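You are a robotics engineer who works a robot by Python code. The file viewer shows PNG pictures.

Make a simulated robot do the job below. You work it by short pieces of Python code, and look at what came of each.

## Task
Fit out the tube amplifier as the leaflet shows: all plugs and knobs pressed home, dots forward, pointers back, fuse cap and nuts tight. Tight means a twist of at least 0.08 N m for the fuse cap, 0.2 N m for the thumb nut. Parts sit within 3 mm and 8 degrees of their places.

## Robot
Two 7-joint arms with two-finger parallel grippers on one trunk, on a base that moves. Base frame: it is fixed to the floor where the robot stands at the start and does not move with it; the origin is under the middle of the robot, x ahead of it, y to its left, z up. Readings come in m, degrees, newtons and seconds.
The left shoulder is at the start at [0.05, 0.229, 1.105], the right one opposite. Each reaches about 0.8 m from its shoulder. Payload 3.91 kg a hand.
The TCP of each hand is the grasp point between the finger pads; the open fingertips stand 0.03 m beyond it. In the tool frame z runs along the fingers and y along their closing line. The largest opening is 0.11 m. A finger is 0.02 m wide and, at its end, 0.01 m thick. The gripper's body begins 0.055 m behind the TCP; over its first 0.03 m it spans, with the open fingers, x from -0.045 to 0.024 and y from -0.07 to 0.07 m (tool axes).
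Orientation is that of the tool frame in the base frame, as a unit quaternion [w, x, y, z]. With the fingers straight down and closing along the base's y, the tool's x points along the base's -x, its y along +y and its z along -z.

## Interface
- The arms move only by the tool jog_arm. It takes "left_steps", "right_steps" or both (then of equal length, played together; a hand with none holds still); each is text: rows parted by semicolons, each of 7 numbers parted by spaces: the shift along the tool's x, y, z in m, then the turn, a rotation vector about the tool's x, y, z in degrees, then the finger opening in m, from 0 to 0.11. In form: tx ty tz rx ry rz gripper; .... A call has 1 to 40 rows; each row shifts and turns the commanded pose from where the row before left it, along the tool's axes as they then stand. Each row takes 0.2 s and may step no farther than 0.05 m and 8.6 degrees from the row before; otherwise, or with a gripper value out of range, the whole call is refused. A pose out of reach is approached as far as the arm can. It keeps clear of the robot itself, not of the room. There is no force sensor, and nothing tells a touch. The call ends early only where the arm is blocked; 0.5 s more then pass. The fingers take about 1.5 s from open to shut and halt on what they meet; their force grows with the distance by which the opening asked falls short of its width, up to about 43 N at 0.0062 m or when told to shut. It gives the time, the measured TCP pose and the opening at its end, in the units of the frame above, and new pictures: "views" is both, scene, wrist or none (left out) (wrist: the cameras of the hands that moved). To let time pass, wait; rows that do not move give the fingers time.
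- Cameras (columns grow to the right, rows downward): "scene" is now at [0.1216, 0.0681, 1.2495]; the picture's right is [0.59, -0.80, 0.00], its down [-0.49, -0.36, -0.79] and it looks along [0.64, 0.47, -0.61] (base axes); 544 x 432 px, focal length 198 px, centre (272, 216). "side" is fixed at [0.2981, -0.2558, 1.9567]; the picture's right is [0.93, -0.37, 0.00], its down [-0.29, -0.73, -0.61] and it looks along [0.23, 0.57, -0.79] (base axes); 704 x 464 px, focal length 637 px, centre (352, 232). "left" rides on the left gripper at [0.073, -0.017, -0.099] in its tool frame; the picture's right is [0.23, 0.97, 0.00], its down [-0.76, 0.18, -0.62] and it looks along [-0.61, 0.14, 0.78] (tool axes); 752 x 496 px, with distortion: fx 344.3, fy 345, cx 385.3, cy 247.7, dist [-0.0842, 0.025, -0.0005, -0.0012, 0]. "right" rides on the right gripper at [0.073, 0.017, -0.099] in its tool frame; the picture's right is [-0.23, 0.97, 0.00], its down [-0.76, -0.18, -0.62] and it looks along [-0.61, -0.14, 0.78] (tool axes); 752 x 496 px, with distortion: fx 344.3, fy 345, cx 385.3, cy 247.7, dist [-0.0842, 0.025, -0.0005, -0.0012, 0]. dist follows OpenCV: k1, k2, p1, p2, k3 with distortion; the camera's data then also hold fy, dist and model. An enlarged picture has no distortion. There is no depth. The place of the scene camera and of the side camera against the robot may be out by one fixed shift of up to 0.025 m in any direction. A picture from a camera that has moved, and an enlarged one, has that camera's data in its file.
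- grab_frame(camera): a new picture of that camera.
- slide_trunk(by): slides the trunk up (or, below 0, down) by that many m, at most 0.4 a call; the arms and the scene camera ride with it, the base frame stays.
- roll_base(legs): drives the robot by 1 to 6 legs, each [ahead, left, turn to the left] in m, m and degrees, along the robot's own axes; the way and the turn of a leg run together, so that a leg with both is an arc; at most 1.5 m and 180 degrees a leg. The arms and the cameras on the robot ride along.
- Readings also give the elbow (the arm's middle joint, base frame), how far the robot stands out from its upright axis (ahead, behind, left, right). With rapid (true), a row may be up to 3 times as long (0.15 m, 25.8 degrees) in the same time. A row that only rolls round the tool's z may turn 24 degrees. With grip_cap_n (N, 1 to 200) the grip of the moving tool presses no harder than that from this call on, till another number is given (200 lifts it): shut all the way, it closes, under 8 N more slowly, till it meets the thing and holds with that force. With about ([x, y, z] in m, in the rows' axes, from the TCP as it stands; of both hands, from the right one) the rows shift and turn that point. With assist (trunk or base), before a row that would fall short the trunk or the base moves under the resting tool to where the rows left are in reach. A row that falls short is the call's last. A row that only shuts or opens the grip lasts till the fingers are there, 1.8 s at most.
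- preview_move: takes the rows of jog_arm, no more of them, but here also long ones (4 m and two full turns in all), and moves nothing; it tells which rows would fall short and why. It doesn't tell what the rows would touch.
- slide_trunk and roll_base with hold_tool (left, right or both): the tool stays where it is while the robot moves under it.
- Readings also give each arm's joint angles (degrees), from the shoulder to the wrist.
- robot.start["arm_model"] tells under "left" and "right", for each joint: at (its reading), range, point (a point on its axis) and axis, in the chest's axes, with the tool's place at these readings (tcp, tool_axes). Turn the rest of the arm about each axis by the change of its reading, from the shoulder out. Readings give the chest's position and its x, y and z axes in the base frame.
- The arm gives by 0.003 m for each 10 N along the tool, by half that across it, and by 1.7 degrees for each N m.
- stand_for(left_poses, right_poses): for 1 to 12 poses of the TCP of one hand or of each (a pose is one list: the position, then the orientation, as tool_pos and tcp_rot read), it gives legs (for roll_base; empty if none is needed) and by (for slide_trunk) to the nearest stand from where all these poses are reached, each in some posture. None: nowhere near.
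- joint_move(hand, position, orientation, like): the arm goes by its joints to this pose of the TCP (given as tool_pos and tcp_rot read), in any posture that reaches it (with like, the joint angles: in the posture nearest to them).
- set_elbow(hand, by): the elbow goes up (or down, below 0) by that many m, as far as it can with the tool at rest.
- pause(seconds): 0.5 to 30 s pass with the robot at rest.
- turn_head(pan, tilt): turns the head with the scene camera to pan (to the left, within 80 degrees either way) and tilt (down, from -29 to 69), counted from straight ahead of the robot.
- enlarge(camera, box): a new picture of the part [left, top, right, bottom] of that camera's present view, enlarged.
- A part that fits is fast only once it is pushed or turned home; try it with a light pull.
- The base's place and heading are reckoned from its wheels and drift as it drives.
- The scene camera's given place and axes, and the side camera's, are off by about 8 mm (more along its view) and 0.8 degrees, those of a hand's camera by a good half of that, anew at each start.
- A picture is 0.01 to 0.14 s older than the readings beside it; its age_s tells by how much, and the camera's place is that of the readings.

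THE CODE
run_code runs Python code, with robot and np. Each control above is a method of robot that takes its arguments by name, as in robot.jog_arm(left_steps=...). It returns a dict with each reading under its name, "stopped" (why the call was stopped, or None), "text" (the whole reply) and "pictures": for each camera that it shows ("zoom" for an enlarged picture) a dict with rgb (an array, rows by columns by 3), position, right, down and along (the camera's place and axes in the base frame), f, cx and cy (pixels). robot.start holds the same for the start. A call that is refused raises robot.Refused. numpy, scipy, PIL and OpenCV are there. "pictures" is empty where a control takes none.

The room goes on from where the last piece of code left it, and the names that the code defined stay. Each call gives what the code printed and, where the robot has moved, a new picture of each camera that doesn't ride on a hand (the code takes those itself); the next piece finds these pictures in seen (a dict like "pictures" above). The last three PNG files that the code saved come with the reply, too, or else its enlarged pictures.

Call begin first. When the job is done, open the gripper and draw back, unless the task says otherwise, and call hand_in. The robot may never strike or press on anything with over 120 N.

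Request:
begin()

```text
The code runs in /workdir/runs/start0.
time: 0.0
left_tool_pos: [0.3794, 0.4299, 1.0569]
left_tcp_rot: [0.0, 0.0, 1.0, 0.0]
left_finger_gap: 0.1099
left_joint angles: [93.3, 78.8, -67.2, 103.1, 97.0, -115.2, 26.0]
left_elbow: [0.127, 0.5288, 1.1154]
right_tool_pos: [0.3502, 0.033, 1.0804]
right_tcp_rot: [0.0, 0.0, 1.0, -0.001]
right_finger_gap: 0.1101
right_joint angles: [97.9, 6.3, -67.6, 97.7, -78.3, 111.7, -84.8]
right_elbow: [0.3554, -0.245, 1.1557]
trunk travel left (down, up): [-0.325, 0.178]
robot x, y, heading: [0.0019, 0.0024, -0.1]
stands out: [0.425, 0.295, 0.591, 0.302]
chest position: [-0.0003, -0.0003, 1.1045]
chest axes: [[1.0, 0.0, 0.0], [0.0, 1.0, 0.0], [0.0, 0.0, 1.0]]
head pan, tilt: [36.4, 37.6]
at 0 s; pictures: scene, side
```

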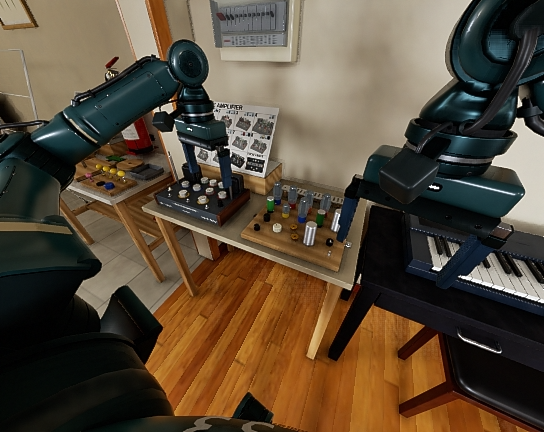

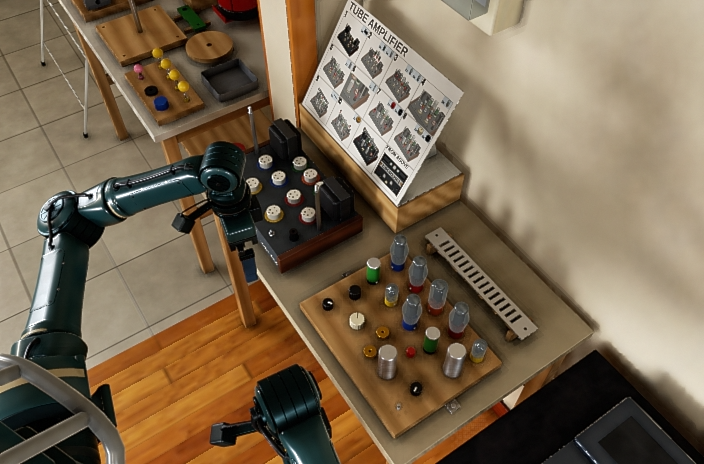

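```python
import json
print({k:(v if k not in('pictures',) else list(v)) for k,v in robot.start.items()})
from PIL import Image
def sv(p,name):
    Image.fromarray(p['rgb']).save(name)
r=robot.enlarge(camera='side',box=[290,0,480,210]); sv(r['pictures']['zoom'],'a.png')
print(r['text'])
r=robot.enlarge(camera='side',box=[220,100,380,280]); sv(r['pictures']['zoom'],'b.png')
r=robot.enlarge(camera='side',box=[290,210,560,445]); sv(r['pictures']['zoom'],'c.png')
```

```text
{'stopped': None, 'text': 'time: 0.0\nleft_tool_pos: [0.3794, 0.4299, 1.0569]\nleft_tcp_rot: [0.0, 0.0, 1.0, 0.0]\nleft_finger_gap: 0.1099\nleft_joint angles: [93.3, 78.8, -67.2, 103.1, 97.0, -115.2, 26.0]\nleft_elbow: [0.127, 0.5288, 1.1154]\nright_tool_pos: [0.3502, 0.033, 1.0804]\nright_tcp_rot: [0.0, 0.0, 1.0, -0.001]\nright_finger_gap: 0.1101\nright_joint angles: [97.9, 6.3, -67.6, 97.7, -78.3, 111.7, -84.8]\nright_elbow: [0.3554, -0.245, 1.1557]\ntrunk travel left (down, up): [-0.325, 0.178]\nrobot x, y, heading: [0.0019, 0.0024, -0.1]\nstands out: [0.425, 0.295, 0.591, 0.302]\nchest position: [-0.0003, -0.0003, 1.1045]\nchest axes: [[1.0, 0.0, 0.0], [0.0, 1.0, 0.0], [0.0, 0.0, 1.0]]\nhead pan, tilt: [36.4, 37.6]', 'time': 0.0, 'left_tool_pos': [0.3794, 0.4299, 1.0569], 'left_tcp_rot': [0.0, 0.0, 1.0, 0.0], 'left_finger_gap': 0.1099, 'left_joint angles': [93.3, 78.8, -67.2, 103.1, 97.0, -115.2, 26.0], 'left_elbow': [0.127, 0.5288, 1.1154], 'right_tool_pos': [0.3502, 0.033, 1.0804], 'right_tcp_rot': [0.0, 0.0, 1.0, -0.001], 'right_finger_gap': 0.1101, 'right_joint angles': [97.9, 6.3, -67.6, 97.7, -78.3, 111.7, -84.8], 'right_elbow': [0.3554, -0.245, 1.1557], 'trunk travel left (down, up)': [-0.325, 0.178], 'robot x, y, heading': [0.0019, 0.0024, -0.1], 'stands out': [0.425, 0.295, 0.591, 0.302], 'chest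 position': [-0.0003, -0.0003, 1.1045], 'chest axes': [[1.0, 0.0, 0.0], [0.0, 1.0, 0.0], [0.0, 0.0, 1.0]], 'head pan, tilt': [36.4, 37.6], 'pictures': ['scene', 'right', 'left', 'side'], 'arm_model': {'left': {'at': [93.32, 78.83, -67.2, 103.12, 97.02, -115.17, 25.98], 'range': [[-66.0, 170.0], [-23.0, 147.0], [-147.0, 147.0], [2.0, 144.0], [-164.0, 164.0], [-115.0, 115.0], [-172.0, 172.0]], 'point': [[0.05, 0.1646, 0.0], [0.05, 0.229, 0.0], [0.068, 0.3202, 0.001], [0.1275, 0.5296, 0.0123], [0.2134, 0.5098, 0.0553], [0.3794, 0.4289, 0.142], [0.3794, 0.4289, 0.087]], 'axis': [[0.0, -1.0, 0.0], [-0.0578, 0.0, 0.9983], [-0.1933, -0.9811, -0.0112], [0.4329, -0.0751, -0.8983], [-0.8136, 0.3965, -0.4252], [-0.4381, -0.8989, 0.0], [0.0, 0.0, 1.0]], 'slides': [False, False, False, False, False, False, False], 'tcp': [0.3794, 0.4289, -0.048], 'tool_axes': [[-1.0, -0.0001, 0.0], [-0.0001, 1.0, 0.0], [0.0, 0.0, -1.0]]}, 'right': {'at': [97.9, 6.26, -67.57, 97.66, -78.35, 111.72, -84.81], 'range': [[-66.0, 170.0], [-23.0, 147.0], [-147.0, 147.0], [2.0, 144.0], [-164.0, 164.0], [-115.0, 115.0], [-172.0, 172.0]], 'point': [[0.05, -0.1646, 0.0], [0.05, -0.229, 0.0], [0.1416, -0.2391, 0.0127], [0.3562, -0.2444, 0.0502], [0.3677, -0.1553, 0.0895], [0.3505, 0.0334, 0.1649], [0.3505, 0.0334, 0.1099]], 'axis': [[0.0, -1.0, 0.0], [0.1374, 0.0, -0.9905], [0.9846, -0.109, 0.1366], [-0.1682, -0.3792, 0.9099], [-0.0842, 0.9252, 0.37], [-0.9959, -0.0907, 0.0], [0.0, -0.0001, -1.0]], 'slides': [False, False, False, False, False, False, False], 'tcp': [0.3505, 0.0334, -0.0251], 'tool_axes': [[-1.0, -0.0002, 0.0], [-0.0002, 1.0, -0.0001], [0.0, -0.0001, -1.0]]}}}
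2.21 times; it has an f, cx and cy of its own
at 0 s; pictures: a.png, b.png, c.png
```

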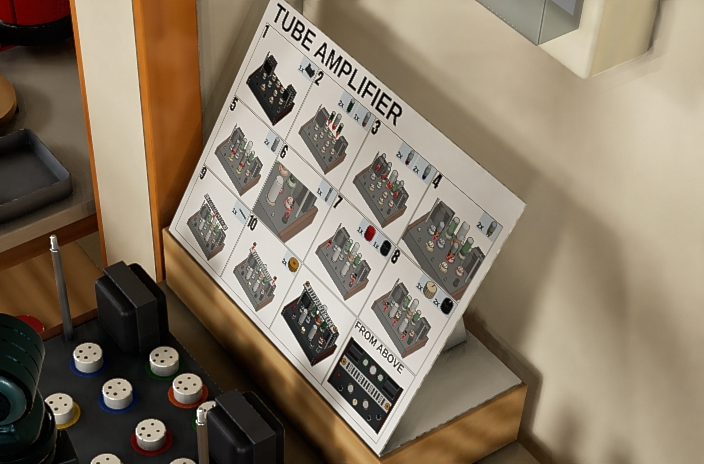

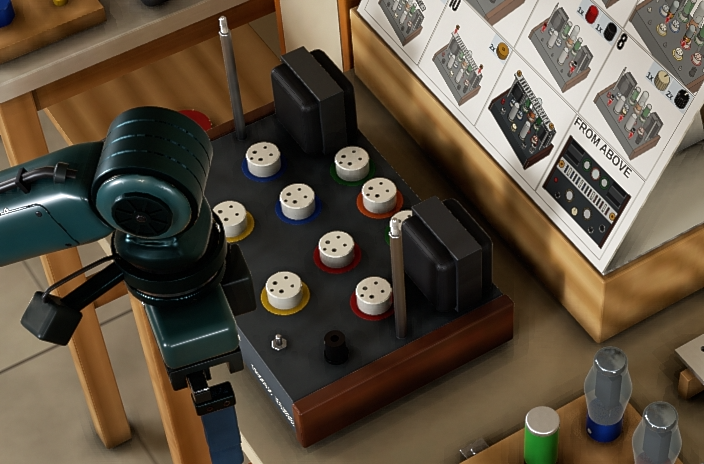

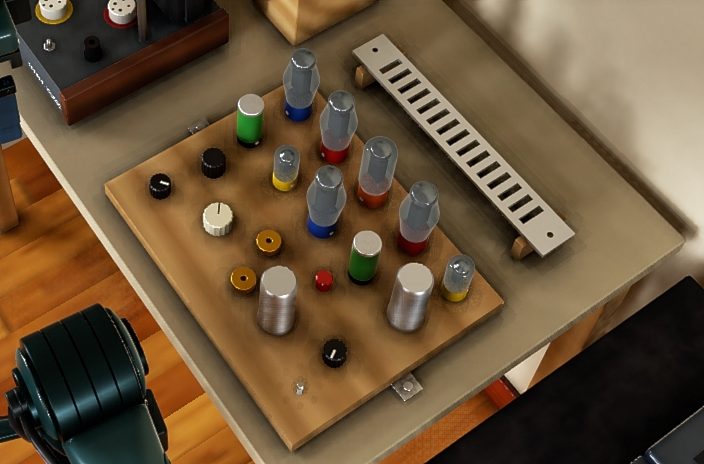

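```python
for c in ['left','right']:
    r=robot.grab_frame(camera=c); p=r['pictures'][c]; sv(p,c+'.png'); print({k:v for k,v in p.items() if k!='rgb'})
r=robot.enlarge(camera='scene',box=[195,95,295,185]); sv(r['pictures']['zoom'],'a.png')
print({k:v for k,v in r['pictures']['zoom'].items() if k!='rgb'})
print({k:v for k,v in robot.start['pictures']['side'].items() if k!='rgb'})
```

```text
{'position': array([0.3058, 0.4111, 1.1549]), 'right': array([-0.2276,  0.9737, -0.0011]), 'down': array([0.7619, 0.1787, 0.6225]), 'along': array([ 0.6064,  0.1409, -0.7826]), 'f': 344.3, 'cx': 385.3, 'cy': 247.7, 'fy': 345.0, 'dist': array([-0.0842,  0.025 , -0.0005, -0.0012,  0.    ]), 'model': 'radial', 'age_s': 0.105}
{'position': array([0.2762, 0.0513, 1.1791]), 'right': array([ 2.283e-01,  9.736e-01, -6.000e-04]), 'down': array([ 0.7621, -0.1783,  0.6225]), 'along': array([ 0.606 , -0.1426, -0.7826]), 'f': 344.3, 'cx': 385.3, 'cy': 247.7, 'fy': 345.0, 'dist': array([-0.0842,  0.025 , -0.0005, -0.0012,  0.    ]), 'model': 'radial', 'age_s': 0.111}
{'position': array([0.1216, 0.0681, 1.2495]), 'right': array([ 0.594 , -0.8045,  0.    ]), 'down': array([-0.4913, -0.3628, -0.7919]), 'along': array([ 0.637 ,  0.4704, -0.6107]), 'f': 951.4, 'cx': 401.6, 'cy': 580.8, 'age_s': 0.107}
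{'position': array([ 0.2981, -0.2558,  1.9567]), 'right': array([ 0.9278, -0.373 ,  0.    ]), 'down': array([-0.2941, -0.7316, -0.615 ]), 'along': array([ 0.2294,  0.5706, -0.7885]), 'f': 637.4, 'cx': 352.0, 'cy': 232.0, 'age_s': 0.119}
at 0 s; pictures: left.png, right.png, a.png
```

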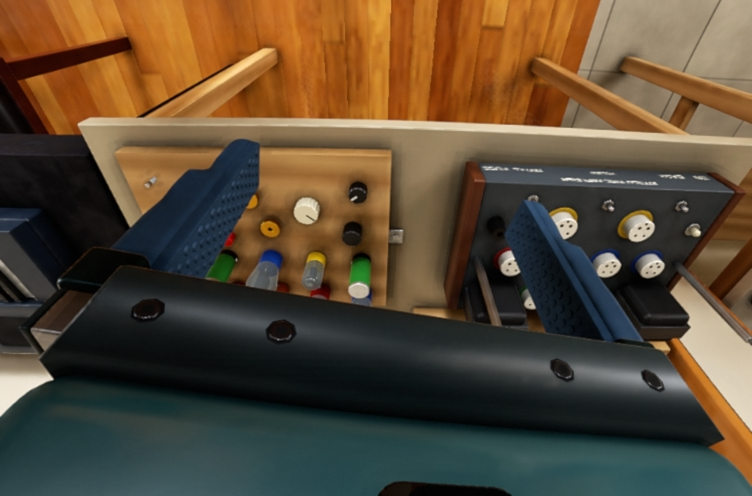

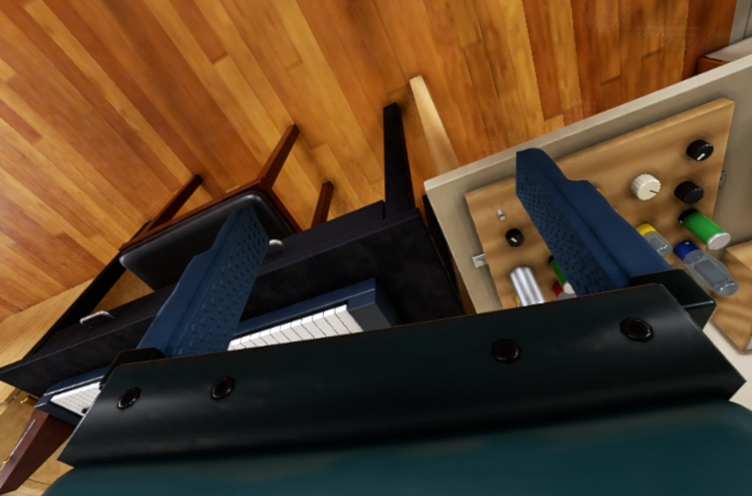

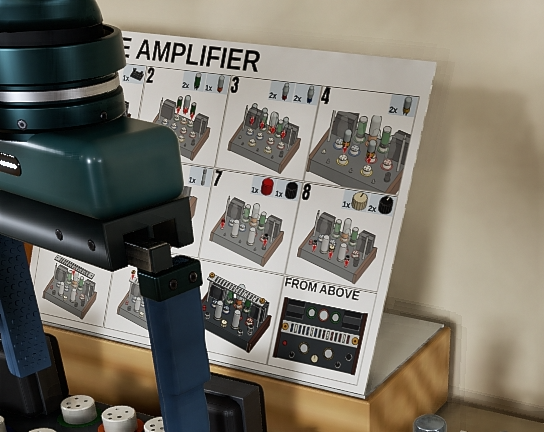

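```python
import cv2, time
from scipy.spatial.transform import Rotation as Rot
def ray(p,u,v):
    if 'dist' in p and p.get('dist') is not None:
        K=np.array([[p['f'],0,p['cx']],[0,p.get('fy',p['f']),p['cy']],[0,0,1]])
        x,y=cv2.undistortPoints(np.array([[[u,v]]],float),K,np.array(p['dist'],float))[0,0]
    else:
        x=(u-p['cx'])/p['f']; y=(v-p['cy'])/p.get('fy',p['f'])
    d=np.array(p['right'])*x+np.array(p['down'])*y+np.array(p['along'])
    return np.array(p['position'],float),d/np.linalg.norm(d)
def tri(*obs):
    A=np.zeros((3,3));b=np.zeros(3);rs=[]
    for p,u,v in obs:
        o,d=ray(p,u,v);M=np.eye(3)-np.outer(d,d);A+=M;b+=M@o;rs.append((o,M))
    X=np.linalg.solve(A,b)
    return X,[round(float(np.linalg.norm(M@(X-o))),4) for o,M in rs]
def onz(p,u,v,z):
    o,d=ray(p,u,v); return o+d*(z-o[2])/d[2]
def proj(p,X):
    X=np.atleast_2d(X)-p['position']
    x=X@p['right']/(X@p['along']); y=X@p['down']/(X@p['along'])
    if p.get('dist') is not None:
        k1,k2,p1,p2,k3=p['dist']; r2=x*x+y*y; s=1+k1*r2+k2*r2**2
        x,y=x*s+2*p1*x*y+p2*(r2+2*x*x), y*s+p1*(r2+2*y*y)+2*p2*x*y
    return np.squeeze(np.c_[x*p['f']+p['cx'],y*p.get('fy',p['f'])+p['cy']])
np.set_printoptions(precision=4,suppress=True,linewidth=150)
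S=robot.start['pictures']
side=S['side'];L=S['left'];R=S['right'];sc=S['scene']
print('cream knob',tri((side,357,319),(L,307,211),(R,647,187),(sc,277,227)))
print('black knob',tri((side,328,303),(L,358,192),(R,700,150),(sc,257,227)))
print('table corner',tri((L,80,120),(R,425,181),(sc,352,285)))
print('tray c1',tri((side,300,305),(L,391,150),(R,734,98)))
print('tray c2',tri((side,394,436),(L,116,148),(R,466,194)))
print('yellow socket',tri((side,274,212),(L,565,221)))
print('leaflet TR',tri((side,463,92),(sc,279,107)))
print('leaflet BR',tri((side,398,206),(sc,264,178)))
r=robot.enlarge(camera='side',box=[330,10,447,87]); sv(r['pictures']['zoom'],'a.png')
r=robot.enlarge(camera='side',box=[300,60,417,137]); sv(r['pictures']['zoom'],'b.png')
r=robot.enlarge(camera='side',box=[340,120,457,197]); sv(r['pictures']['zoom'],'c.png')
```

```text
cream knob (array([0.5652, 0.367 , 0.7789]), [0.0081, 0.0032, 0.0154, 0.0085])
black knob (array([0.5237, 0.4271, 0.777 ]), [0.0092, 0.0032, 0.0153, 0.0079])
table corner (array([0.5173, 0.0673, 0.7413]), [0.0026, 0.0148, 0.0137])
tray c1 (array([0.4691, 0.4571, 0.7552]), [0.0098, 0.003, 0.0094])
tray c2 (array([0.5371, 0.116 , 0.7559]), [0.0078, 0.002, 0.0093])
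yellow socket (array([0.4823, 0.6845, 0.8146]), [0.0068, 0.0068])
leaflet TR (array([0.8917, 0.6056, 1.106 ]), [0.0049, 0.0049])
leaflet BR (array([0.7481, 0.5778, 0.8436]), [0.0023, 0.0023])
at 0 s; pictures: a.png, b.png, c.png
```

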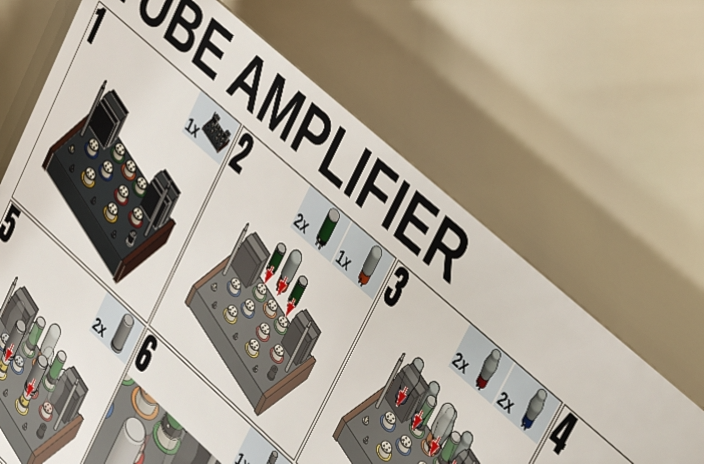

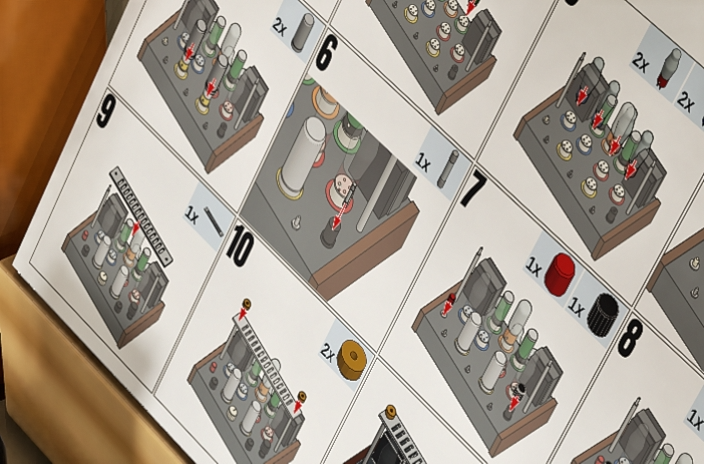

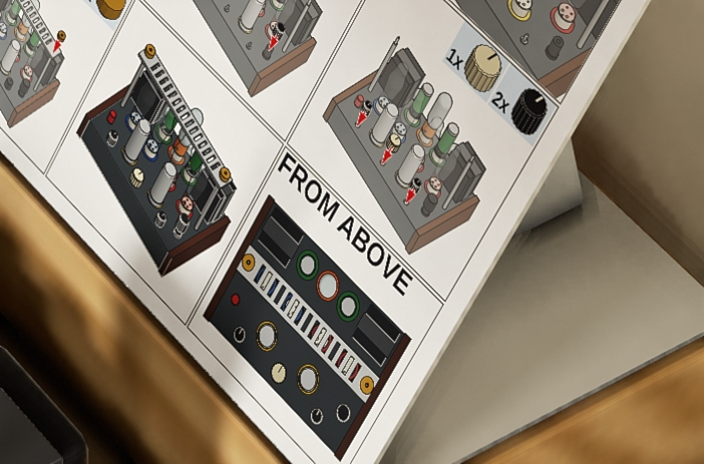

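```python
r=robot.turn_head(pan=75,tilt=45); sv(r['pictures']['scene'],'a.png')
print(r['text'])
print('post',tri((side,268,110),(L,700,320)))
for uv in [(300,305),(394,436),(503,366),(280,272),(363,228),(426,237),(536,331),(598,332)]:
    print(uv,onz(side,*uv,0.76))
```

```text
time: 1.4
left_tool_pos: [0.3794, 0.4299, 1.0569]
left_tcp_rot: [0.0, 0.0, 1.0, 0.0]
left_finger_gap: 0.1099
left_joint angles: [93.3, 78.8, -67.2, 103.1, 97.0, -115.2, 26.0]
left_elbow: [0.127, 0.5288, 1.1154]
right_tool_pos: [0.3502, 0.033, 1.0804]
right_tcp_rot: [0.0, 0.0, 1.0, -0.001]
right_finger_gap: 0.1101
right_joint angles: [97.9, 6.3, -67.6, 97.7, -78.3, 111.7, -84.8]
right_elbow: [0.3554, -0.245, 1.1557]
trunk travel left (down, up): [-0.325, 0.178]
robot x, y, heading: [0.0019, 0.0024, -0.1]
stands out: [0.425, 0.295, 0.591, 0.302]
chest position: [-0.0003, -0.0003, 1.1045]
chest axes: [[1.0, 0.0, 0.0], [0.0, 1.0, 0.0], [0.0, 0.0, 1.0]]
head pan, tilt: [74.9, 45.1]
post (array([0.5786, 0.9954, 0.8355]), [0.0156, 0.0156])
(300, 305) [0.4653 0.4648 0.76  ]
(394, 436) [0.5366 0.123  0.76  ]
(503, 366) [0.8032 0.1724 0.76  ]
(280, 272) [0.4517 0.5643 0.76  ]
(363, 228) [0.6752 0.6116 0.76  ]
(426, 237) [0.8031 0.5309 0.76  ]
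(536, 331) [0.9094 0.217  0.76  ]
(598, 332) [1.0301 0.1659 0.76  ]
at 1 s; pictures: scene, side, a.png
```

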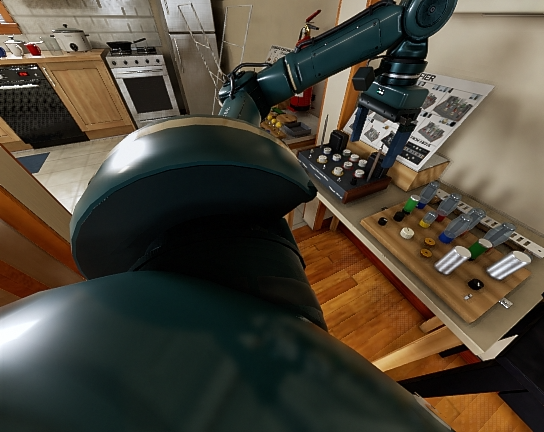

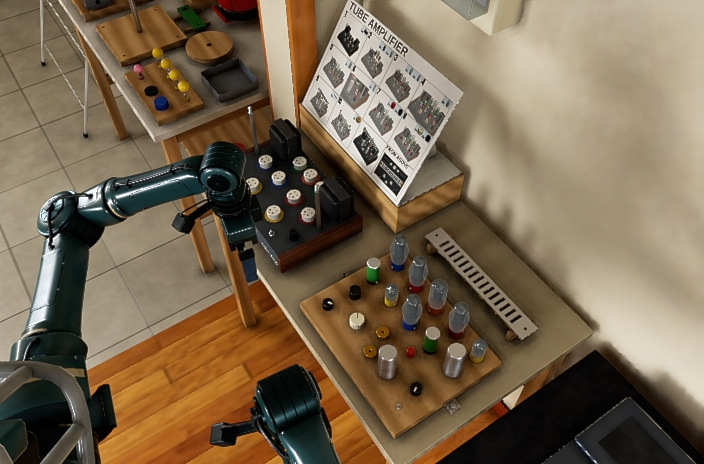

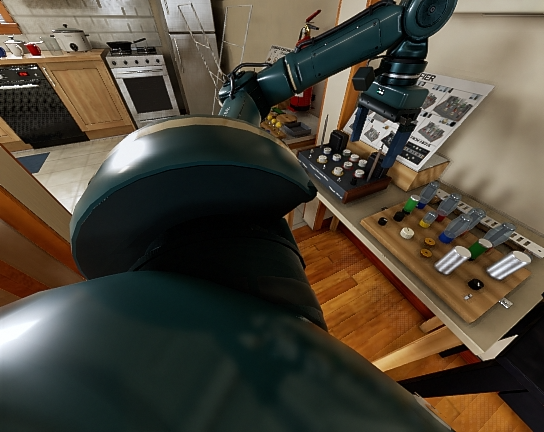

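```python
ST=dict(robot.start)
def upd(r):
    for k,v in r.items():
        if k not in('pictures','text'): ST[k]=v
    if r.get('stopped'): print('STOPPED:',r['stopped'])
    return r
def q2R(q): return Rot.from_quat([q[1],q[2],q[3],q[0]]).as_matrix()
def R2q(M):
    q=Rot.from_matrix(M).as_quat(); return [float(q[3]),float(q[0]),float(q[1]),float(q[2])]
def pose(h): return np.array(ST[h+'_tool_pos']),q2R(ST[h+'_tcp_rot'])
def Rz(a): return Rot.from_euler('z',a,degrees=True).as_matrix()
def Ry(a): return Rot.from_euler('y',a,degrees=True).as_matrix()
def Rx(a): return Rot.from_euler('x',a,degrees=True).as_matrix()
R0=np.diag([-1.,1,-1])
GAP={'left':0.11,'right':0.11}
def mkrows(p0,M0,p1,M1,g,step=0.04,astep=8,n=None):
    rv=Rot.from_matrix(M0.T@M1).as_rotvec(degrees=True)
    if n is None: n=max(1,int(np.ceil(np.linalg.norm(p1-p0)/step)),int(np.ceil(np.linalg.norm(rv)/astep)))
    rows=[];M=M0.copy();dR=Rot.from_rotvec(rv/n,degrees=True).as_matrix()
    for i in range(n):
        t=M.T@((p1-p0)/n); rows.append(list(t)+list(rv/n)+[g]); M=M@dR
    return rows
def txt(rows): return '; '.join(' '.join('%.6f'%x for x in r) for r in rows)
def jog(h,rows,**kw):
    r=None
    for i in range(0,len(rows),40):
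        r=upd(robot.jog_arm(**{h+'_steps':txt(rows[i:i+40])},**kw))
        if r.get('stopped'): break
    return r
def mv(h,p=None,M=None,g=None,step=0.04,astep=8,**kw):
    p0,M0=pose(h)
    p=p0 if p is None else np.array(p,float); M=M0 if M is None else M
    if g is not None: GAP[h]=g
    r=jog(h,mkrows(p0,M0,p,M,GAP[h],step,astep),**kw)
    p1,M1=pose(h)
    e=(p1-p)*1000; a=Rot.from_matrix(M1@M.T).as_rotvec(degrees=True)
    print(h,'at',p1,'err mm',e.round(1),'deg',a.round(1),'gap',ST[h+'_finger_gap'])
    return r
sc2=seen['scene']
print('door L floor',onz(sc2,68,268,0),onz(sc2,20,215,0))
print('door R floor',onz(sc,205,252,0),onz(sc,190,270,0),onz(side,100,365,0),onz(side,240,292,0))
r=mv('left',[0.33,0.33,1.10]); print(r['text'])
r=mv('right',[0.33,-0.12,1.10]); print(r['text'])
```

```text
door L floor [-1.13    1.1681  0.    ] [-1.7722  1.8849  0.    ]
door R floor [0.6962 1.1883 0.    ] [0.5107 1.1331 0.    ] [-0.1261  0.9509  0.    ] [0.3875 1.0556 0.    ]
left at [0.3282 0.3301 1.101 ] err mm [-1.8  0.1  1. ] deg [ 0.2 -0.1  0.1] gap 0.1099
time: 2.5
left_tool_pos: [0.3282, 0.3301, 1.101]
left_tcp_rot: [0.001, -0.001, 1.0, 0.002]
left_finger_gap: 0.1099
left_joint angles: [114.4, 74.2, -79.9, 118.4, 113.4, -115.7, 50.1]
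left_elbow: [0.142, 0.5222, 1.1546]
right_tool_pos: [0.3503, 0.0332, 1.0806]
right_tcp_rot: [0.0, 0.0, 1.0, -0.001]
right_finger_gap: 0.1101
right_joint angles: [97.5, 6.4, -67.9, 98.0, -78.7, 111.4, -84.8]
right_elbow: [0.3562, -0.2455, 1.1576]
left joints allow a turn about the tool's z of: [220.0, -120.0]
trunk travel left (down, up): [-0.325, 0.178]
robot x, y, heading: [0.0019, 0.0024, -0.1]
stands out: [0.414, 0.295, 0.586, 0.302]
chest position: [0.0007, 0.0, 1.109]
chest axes: [[1.0, 0.0, -0.0001], [0.0, 1.0, -0.0002], [0.0001, 0.0002, 1.0]]
head pan, tilt: [74.9, 45.1]
right at [ 0.3297 -0.1218  1.0994] err mm [-0.3 -1.8 -0.6] deg [0.3 0.  0.1] gap 0.1101
time: 3.7
left_tool_pos: [0.3284, 0.3303, 1.1009]
left_tcp_rot: [0.0, 0.0, 1.0, 0.0]
left_finger_gap: 0.1099
left_joint angles: [118.5, 74.1, -84.0, 117.7, 114.2, -115.1, 49.5]
left_elbow: [0.1407, 0.5206, 1.1575]
right_tool_pos: [0.3297, -0.1218, 1.0994]
right_tcp_rot: [0.0, -0.001, 1.0, 0.002]
right_finger_gap: 0.1101
right_joint angles: [115.1, 39.0, -80.3, 117.4, -60.3, 102.4, -96.6]
right_elbow: [0.2793, -0.4087, 1.2122]
right joints allow a turn about the tool's z of: [300.0, -80.0]
trunk travel left (down, up): [-0.325, 0.178]
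robot x, y, heading: [0.0019, 0.0024, -0.1]
stands out: [0.376, 0.295, 0.585, 0.471]
chest position: [-0.0005, -0.0001, 1.1042]
chest axes: [[1.0, 0.0001, -0.0001], [-0.0001, 1.0, -0.0001], [0.0001, 0.0001, 1.0]]
head pan, tilt: [74.9, 45.1]
at 4 s; pictures: scene, side
```

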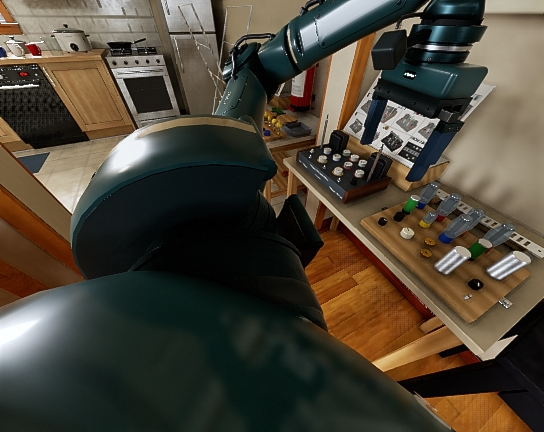

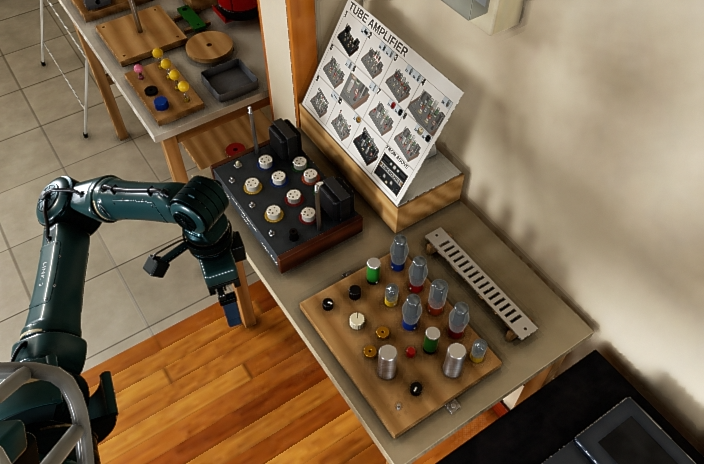

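```python
r=upd(robot.roll_base(legs=[[0,0,11.6],[0.12,0.55,0]])); print(r['text'])
r=upd(robot.turn_head(pan=0,tilt=35))
r=robot.enlarge(camera='scene',box=[202,90,342,200]); sv(r['pictures']['zoom'],'a.png')
```

```text
time: 9.6
left_tool_pos: [0.2663, 0.9525, 1.1003]
left_tcp_rot: [0.001, -0.099, 0.995, 0.0]
left_finger_gap: 0.1099
left_joint angles: [118.5, 74.1, -84.0, 117.7, 114.2, -115.1, 49.5]
left_elbow: [0.044, 1.1048, 1.1553]
right_tool_pos: [0.3533, 0.5105, 1.1003]
right_tcp_rot: [0.0, -0.098, 0.995, 0.0]
right_finger_gap: 0.1101
right_joint angles: [115.0, 38.8, -80.3, 117.3, -60.3, 102.6, -96.5]
right_elbow: [0.3611, 0.2172, 1.2156]
trunk travel left (down, up): [-0.325, 0.178]
robot x, y, heading: [0.0063, 0.5637, 11.6]
stands out: [0.376, 0.295, 0.586, 0.47]
chest position: [0.0066, 0.5658, 1.1063]
chest axes: [[0.981, 0.194, -0.0001], [-0.194, 0.981, -0.0003], [0.0001, 0.0003, 1.0]]
head pan, tilt: [74.9, 45.1]
at 12 s; pictures: scene, side, a.png
```

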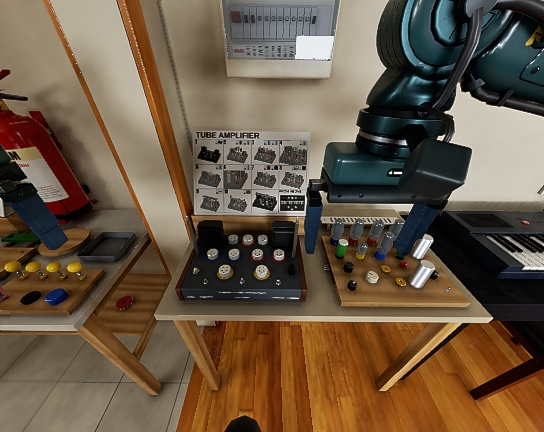

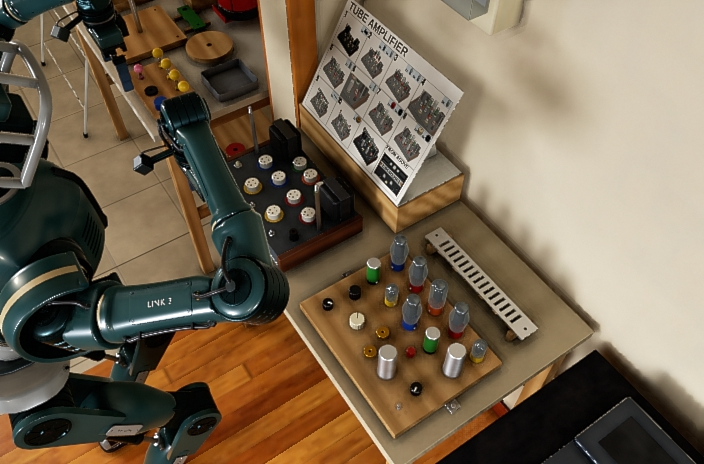

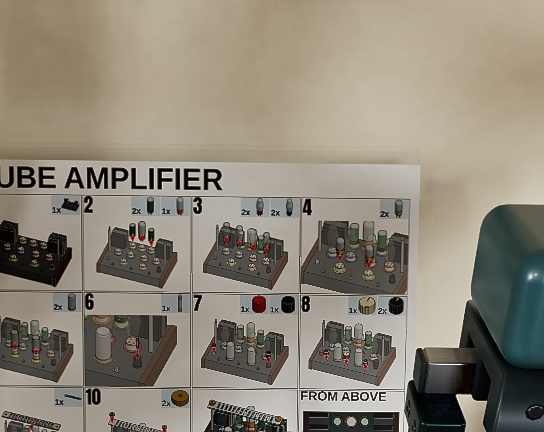

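```python
TH=11.6
def W(u,v,z): return Rz(TH)@np.array([u,v,z],float)
def T(X): return Rz(-TH)@np.array(X,float)
def ori(yaw=0,pitch=0,roll=0):
    # yaw about vertical (table frame), pitch>0: fingers point away from robot
    return Rz(TH)@Rz(yaw)@Ry(-pitch)@Rx(roll)@R0
print(T(pose('right')[0]),T(pose('left')[0]), ori(0,45)[:,2])
def grab(c,name=None,flip=True):
    p=robot.grab_frame(camera=c)['pictures'][c]
    if name: Image.fromarray(p['rgb'][::-1,::-1] if flip else p['rgb']).save(name)
    return p
r=mv('right',W(0.66,0.58,1.12),ori(10,45))
print(r['right_joint angles'])
p=grab('right','a.png',flip=False)
```

```text
[0.4486 0.4287 1.1004] [0.4522 0.879  1.1005] [ 0.6927  0.1422 -0.7071]
right at [0.5311 0.7033 1.1232] err mm [1.2 2.4 3.2] deg [-0.1 -0.  -0.3] gap 0.1101
[112.8, 13.0, -89.9, 90.9, -109.9, 78.6, -108.7]
at 13 s; pictures: scene, side, a.png
```

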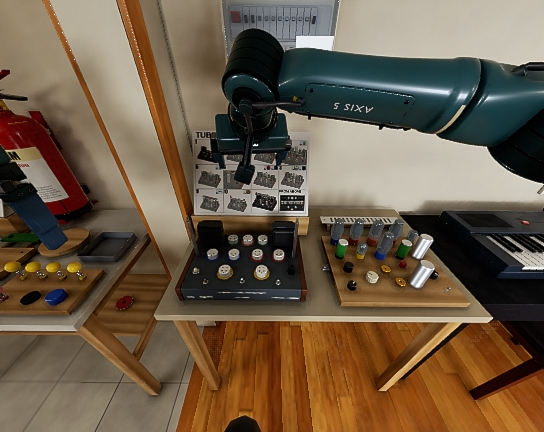

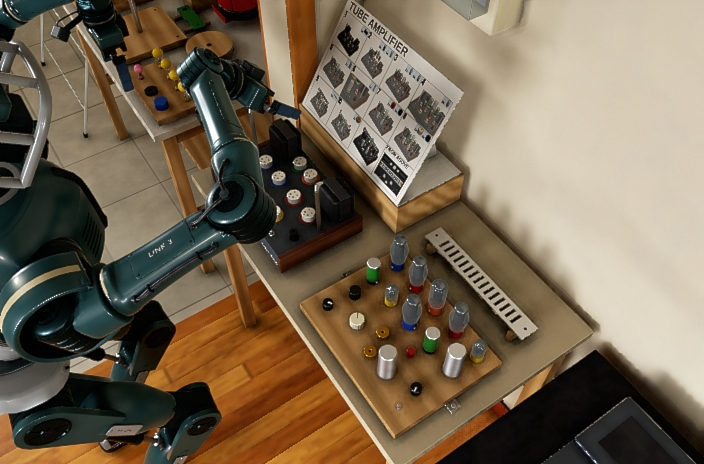

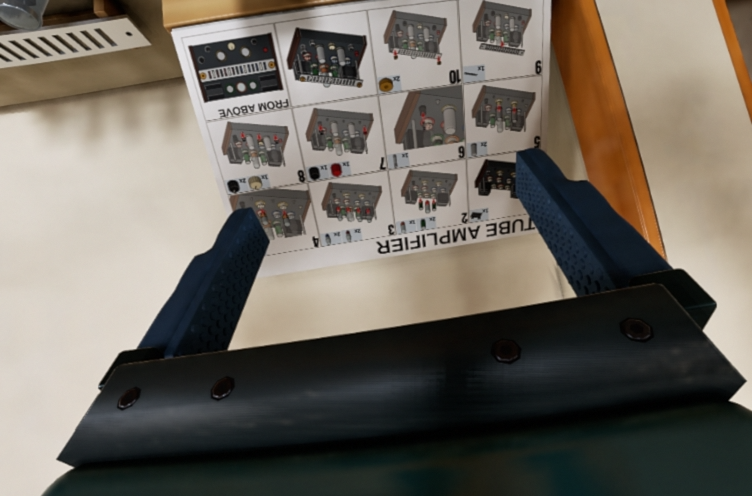

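```python
def zoom(c,box,name=None,flip=None):
    p=robot.enlarge(camera=c,box=[int(b) for b in box])['pictures']['zoom']
    if flip is None: flip=c in('left','right')
    if name: Image.fromarray(p['rgb'][::-1,::-1] if flip else p['rgb']).save(name)
    return p
def mont(ims,name,cols=2,scale=1):
    h=max(i.shape[0] for i in ims);w=max(i.shape[1] for i in ims)
    rows=(len(ims)+cols-1)//cols
    o=np.zeros((rows*h,cols*w,3),np.uint8)
    for k,i in enumerate(ims): o[k//cols*h:k//cols*h+i.shape[0],k%cols*w:k%cols*w+i.shape[1]]=i
    if scale!=1:o=cv2.resize(o,None,fx=scale,fy=scale,interpolation=cv2.INTER_AREA)
    Image.fromarray(o).save(name)
fl=lambda p:p['rgb'][::-1,::-1]
mont([fl(zoom('right',b)) for b in ([380,150,510,236],[290,160,420,246],[215,170,345,256],[440,70,570,156])],'a.png')
mont([fl(zoom('right',b)) for b in ([365,85,495,171],[280,98,410,184],[195,110,325,196],[440,0,570,86])],'b.png')
mont([fl(zoom('right',b)) for b in ([350,5,480,91],[265,15,395,101],[175,25,305,111])],'c.png')
```

```text
at 13 s; pictures: a.png, b.png, c.png
```

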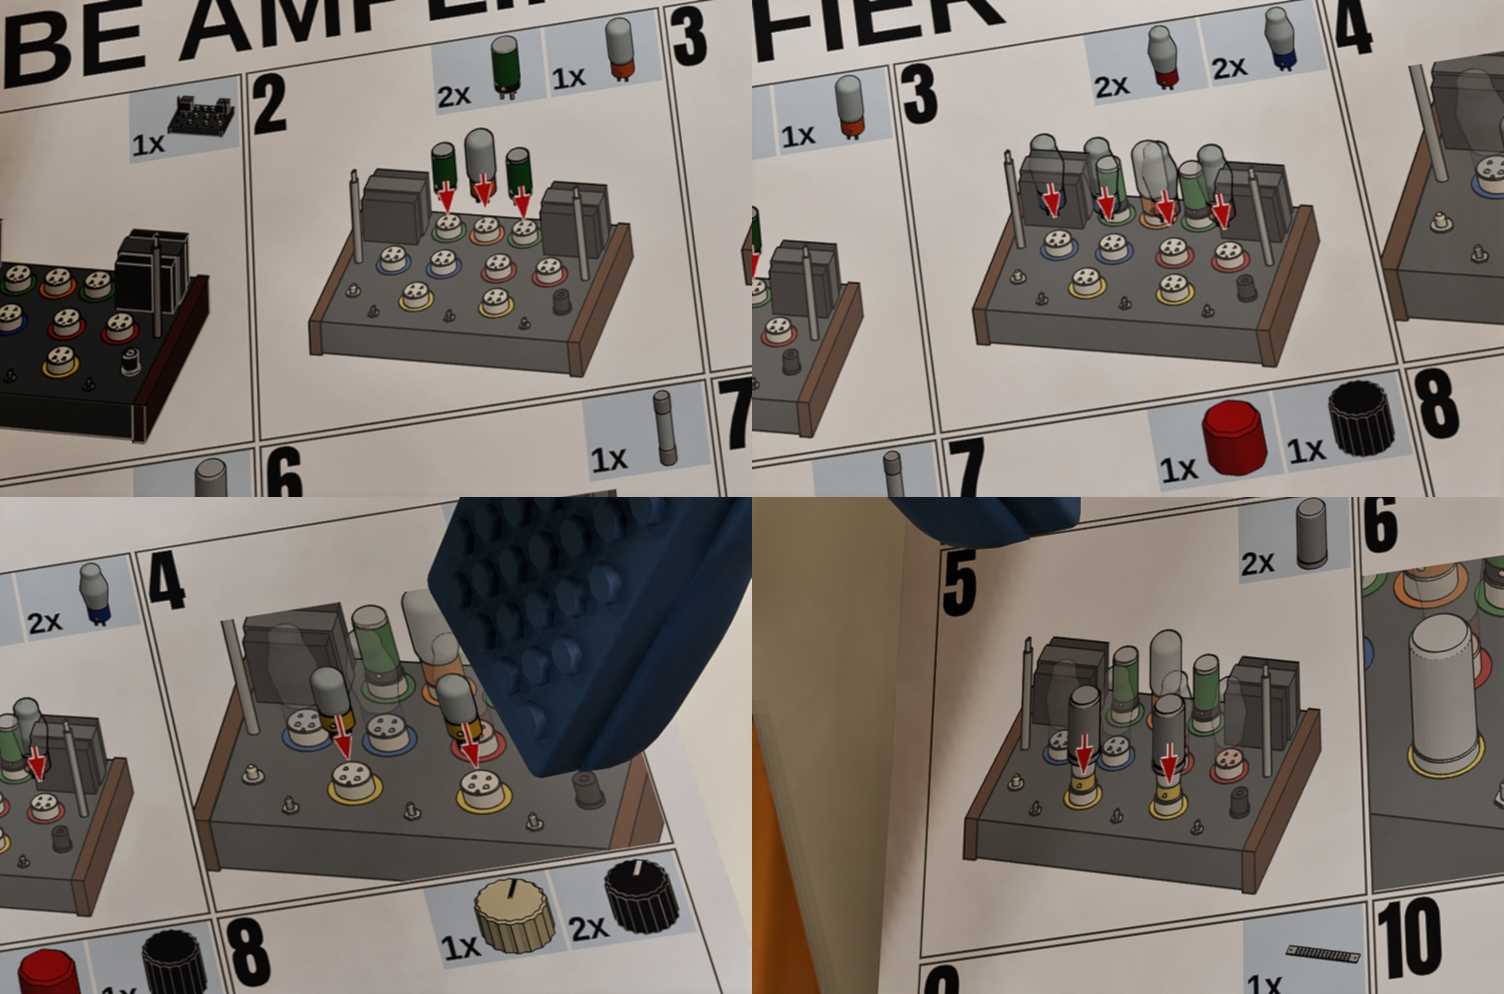

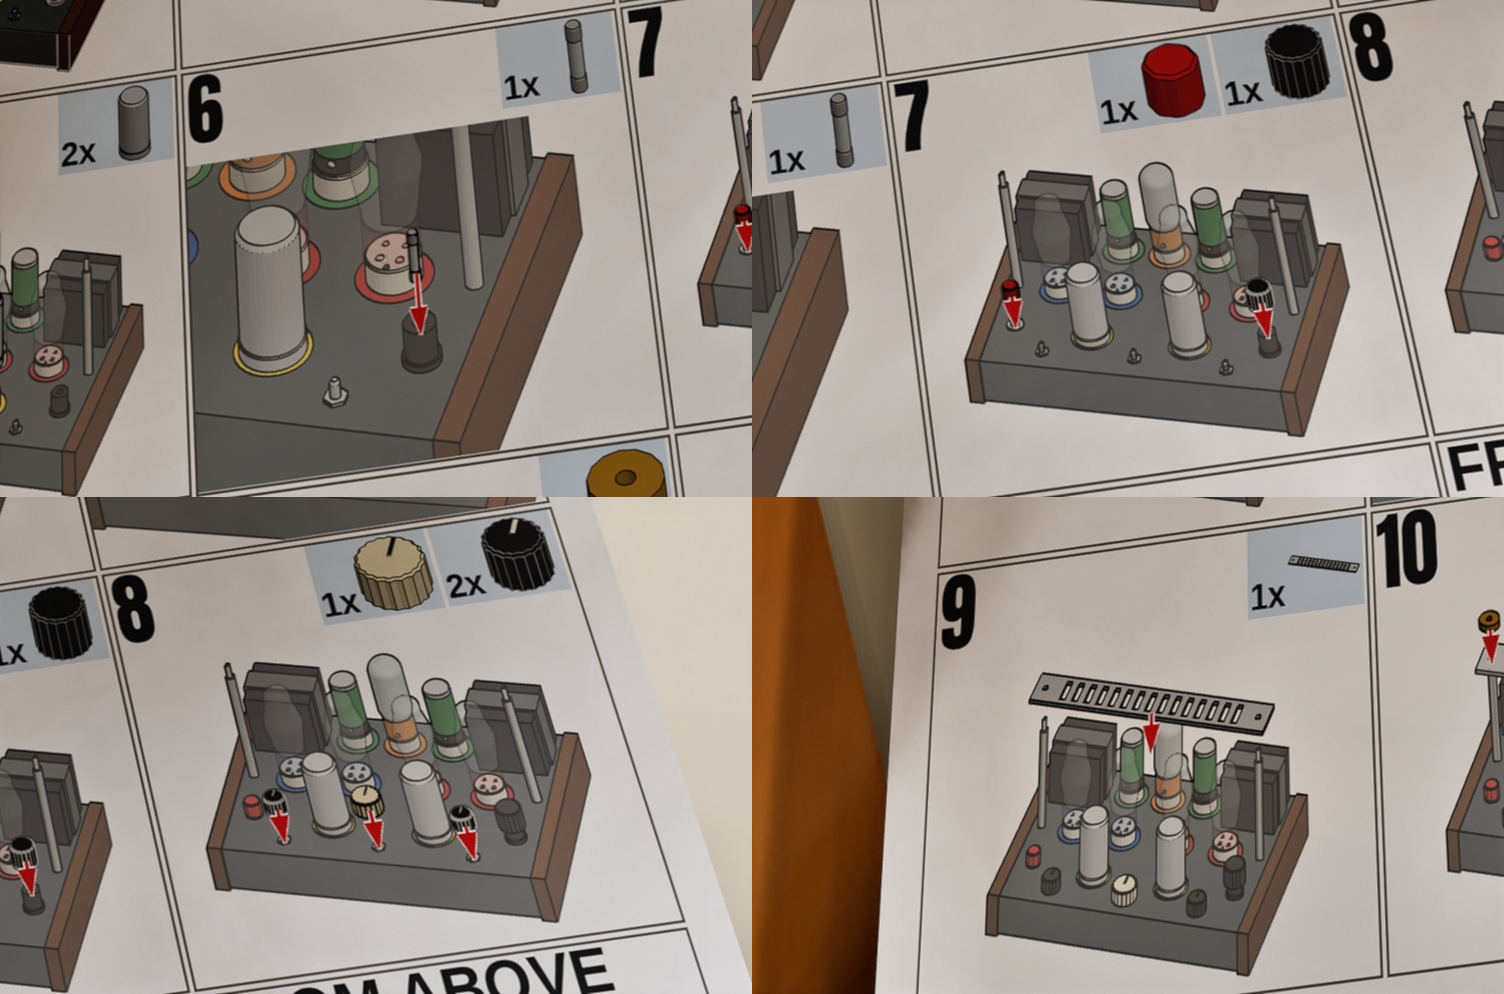

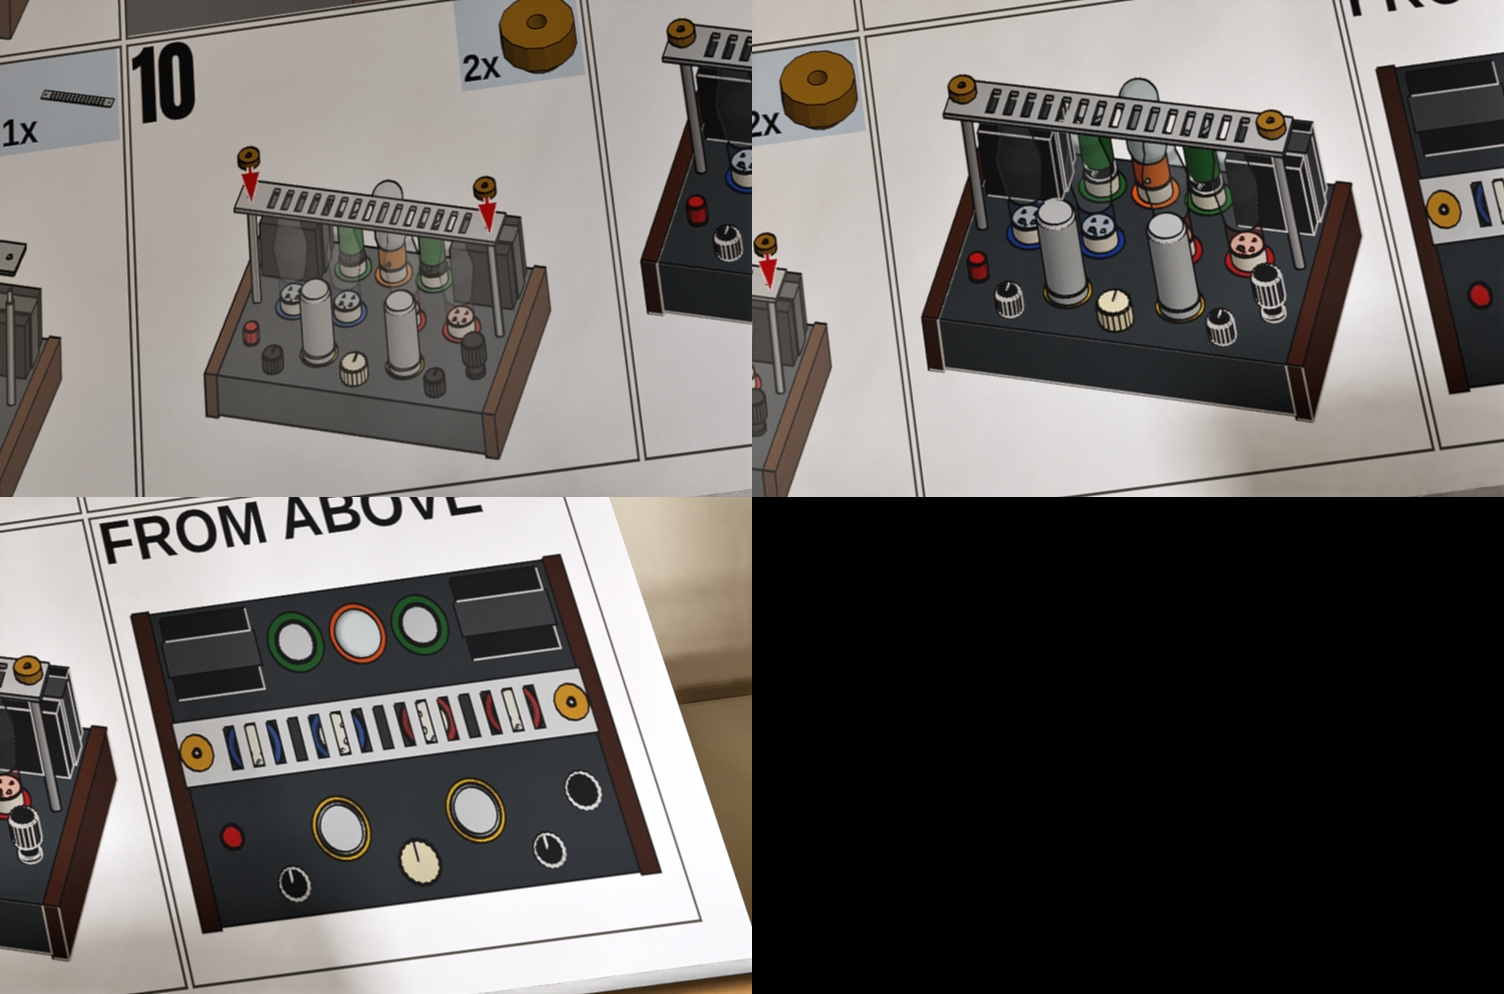

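```python
r=mv('right',W(0.50,0.40,1.08),ori(0,0))
r=upd(robot.turn_head(pan=0,tilt=69)); sc3=r['pictures']['scene']
sd=grab('side')
Image.fromarray(sc3['rgb']).save('a.png')
print(T(sc3['position']))
print(r['text'])
```

```text
right at [0.4085 0.4909 1.0749] err mm [-0.9 -1.5 -5.1] deg [-0.1 -0.   0.1] gap 0.1101
[0.2188 0.5515 1.198 ]
time: 16.8
left_tool_pos: [0.265, 0.9517, 1.1023]
left_tcp_rot: [0.001, -0.099, 0.995, 0.0]
left_finger_gap: 0.1099
left_joint angles: [118.5, 74.1, -83.9, 117.7, 114.2, -115.2, 49.6]
left_elbow: [0.0441, 1.1053, 1.1553]
right_tool_pos: [0.4086, 0.4905, 1.0749]
right_tcp_rot: [0.0, -0.102, 0.995, 0.001]
right_finger_gap: 0.1101
right_joint angles: [110.8, 42.6, -83.8, 112.2, -67.7, 102.4, -107.7]
right_elbow: [0.3623, 0.2023, 1.193]
trunk travel left (down, up): [-0.325, 0.178]
robot x, y, heading: [0.0063, 0.5635, 11.6]
stands out: [0.424, 0.295, 0.585, 0.485]
chest position: [0.0078, 0.5655, 1.1047]
chest axes: [[0.981, 0.194, 0.0], [-0.194, 0.981, 0.0], [0.0, 0.0, 1.0]]
head pan, tilt: [0.0, 68.8]
at 17 s; pictures: scene, side, a.png
```

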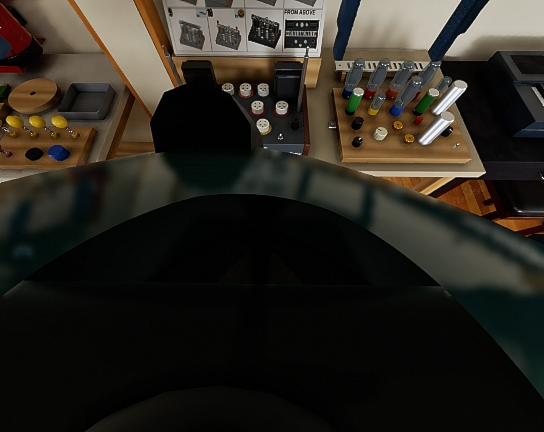

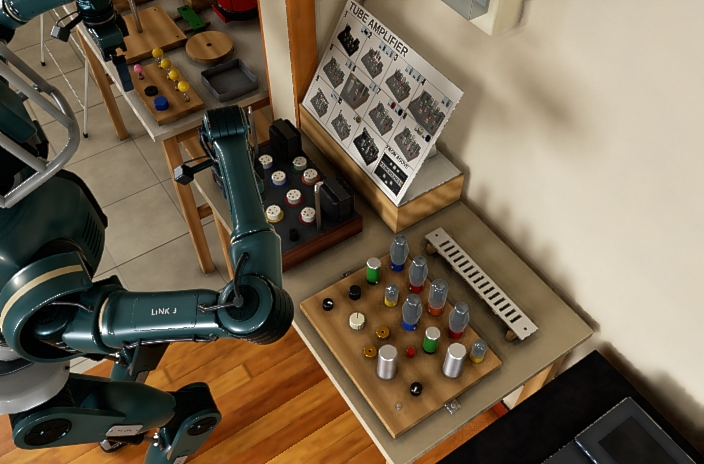

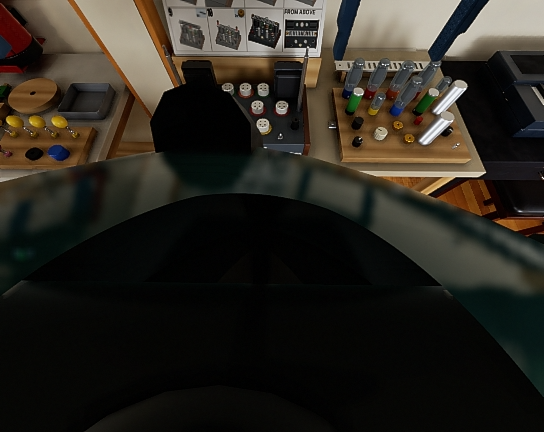

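```python
print('leg',T(onz(sd,249,325,0)),'wheel',T(onz(sd,215,405,0.2)),T(onz(sd,215,405,0.1)),'chest',T(onz(sd,105,220,1.05)))
r=upd(robot.turn_head(pan=0,tilt=40)); sc3=r['pictures']['scene']
print(T(pose('right')[0]))
r=upd(robot.pause(seconds=2)); print(T(pose('right')[0]))
r=jog('right',[[0,0,0,0,0,0,0.11]]); print(T(pose('right')[0]))
r=upd(robot.pause(seconds=1)); print(T(pose('right')[0]))
for i in range(3):
    r=jog('right',[[0,0,-0.02,0,0,0,0.11]]); print(T(pose('right')[0]),ST['time'])
r=upd(robot.pause(seconds=1)); print(T(pose('right')[0]))
r=jog('right',[[0,0,0.03,0,0,0,0.11]]*2); print(T(pose('right')[0]),ST['time'])
r=upd(robot.pause(seconds=1)); print(T(pose('right')[0]))
```

```text
leg [0.5552 0.817  0.    ] wheel [0.318  0.5224 0.2   ] [0.3224 0.5698 0.1   ] chest [0.2692 0.552  1.05  ]
[0.499  0.3983 1.0749]
[0.499  0.3983 1.0749]
[0.499  0.3983 1.0749]
[0.499  0.3983 1.0749]
[0.4982 0.3973 1.0959] 21.9
[0.4994 0.3995 1.1163] 22.6
[0.4993 0.3972 1.1352] 23.2
[0.4992 0.3971 1.1347]
[0.5006 0.3954 1.0775] 24.9
[0.5009 0.3947 1.0785]
at 26 s; pictures: scene, side
```

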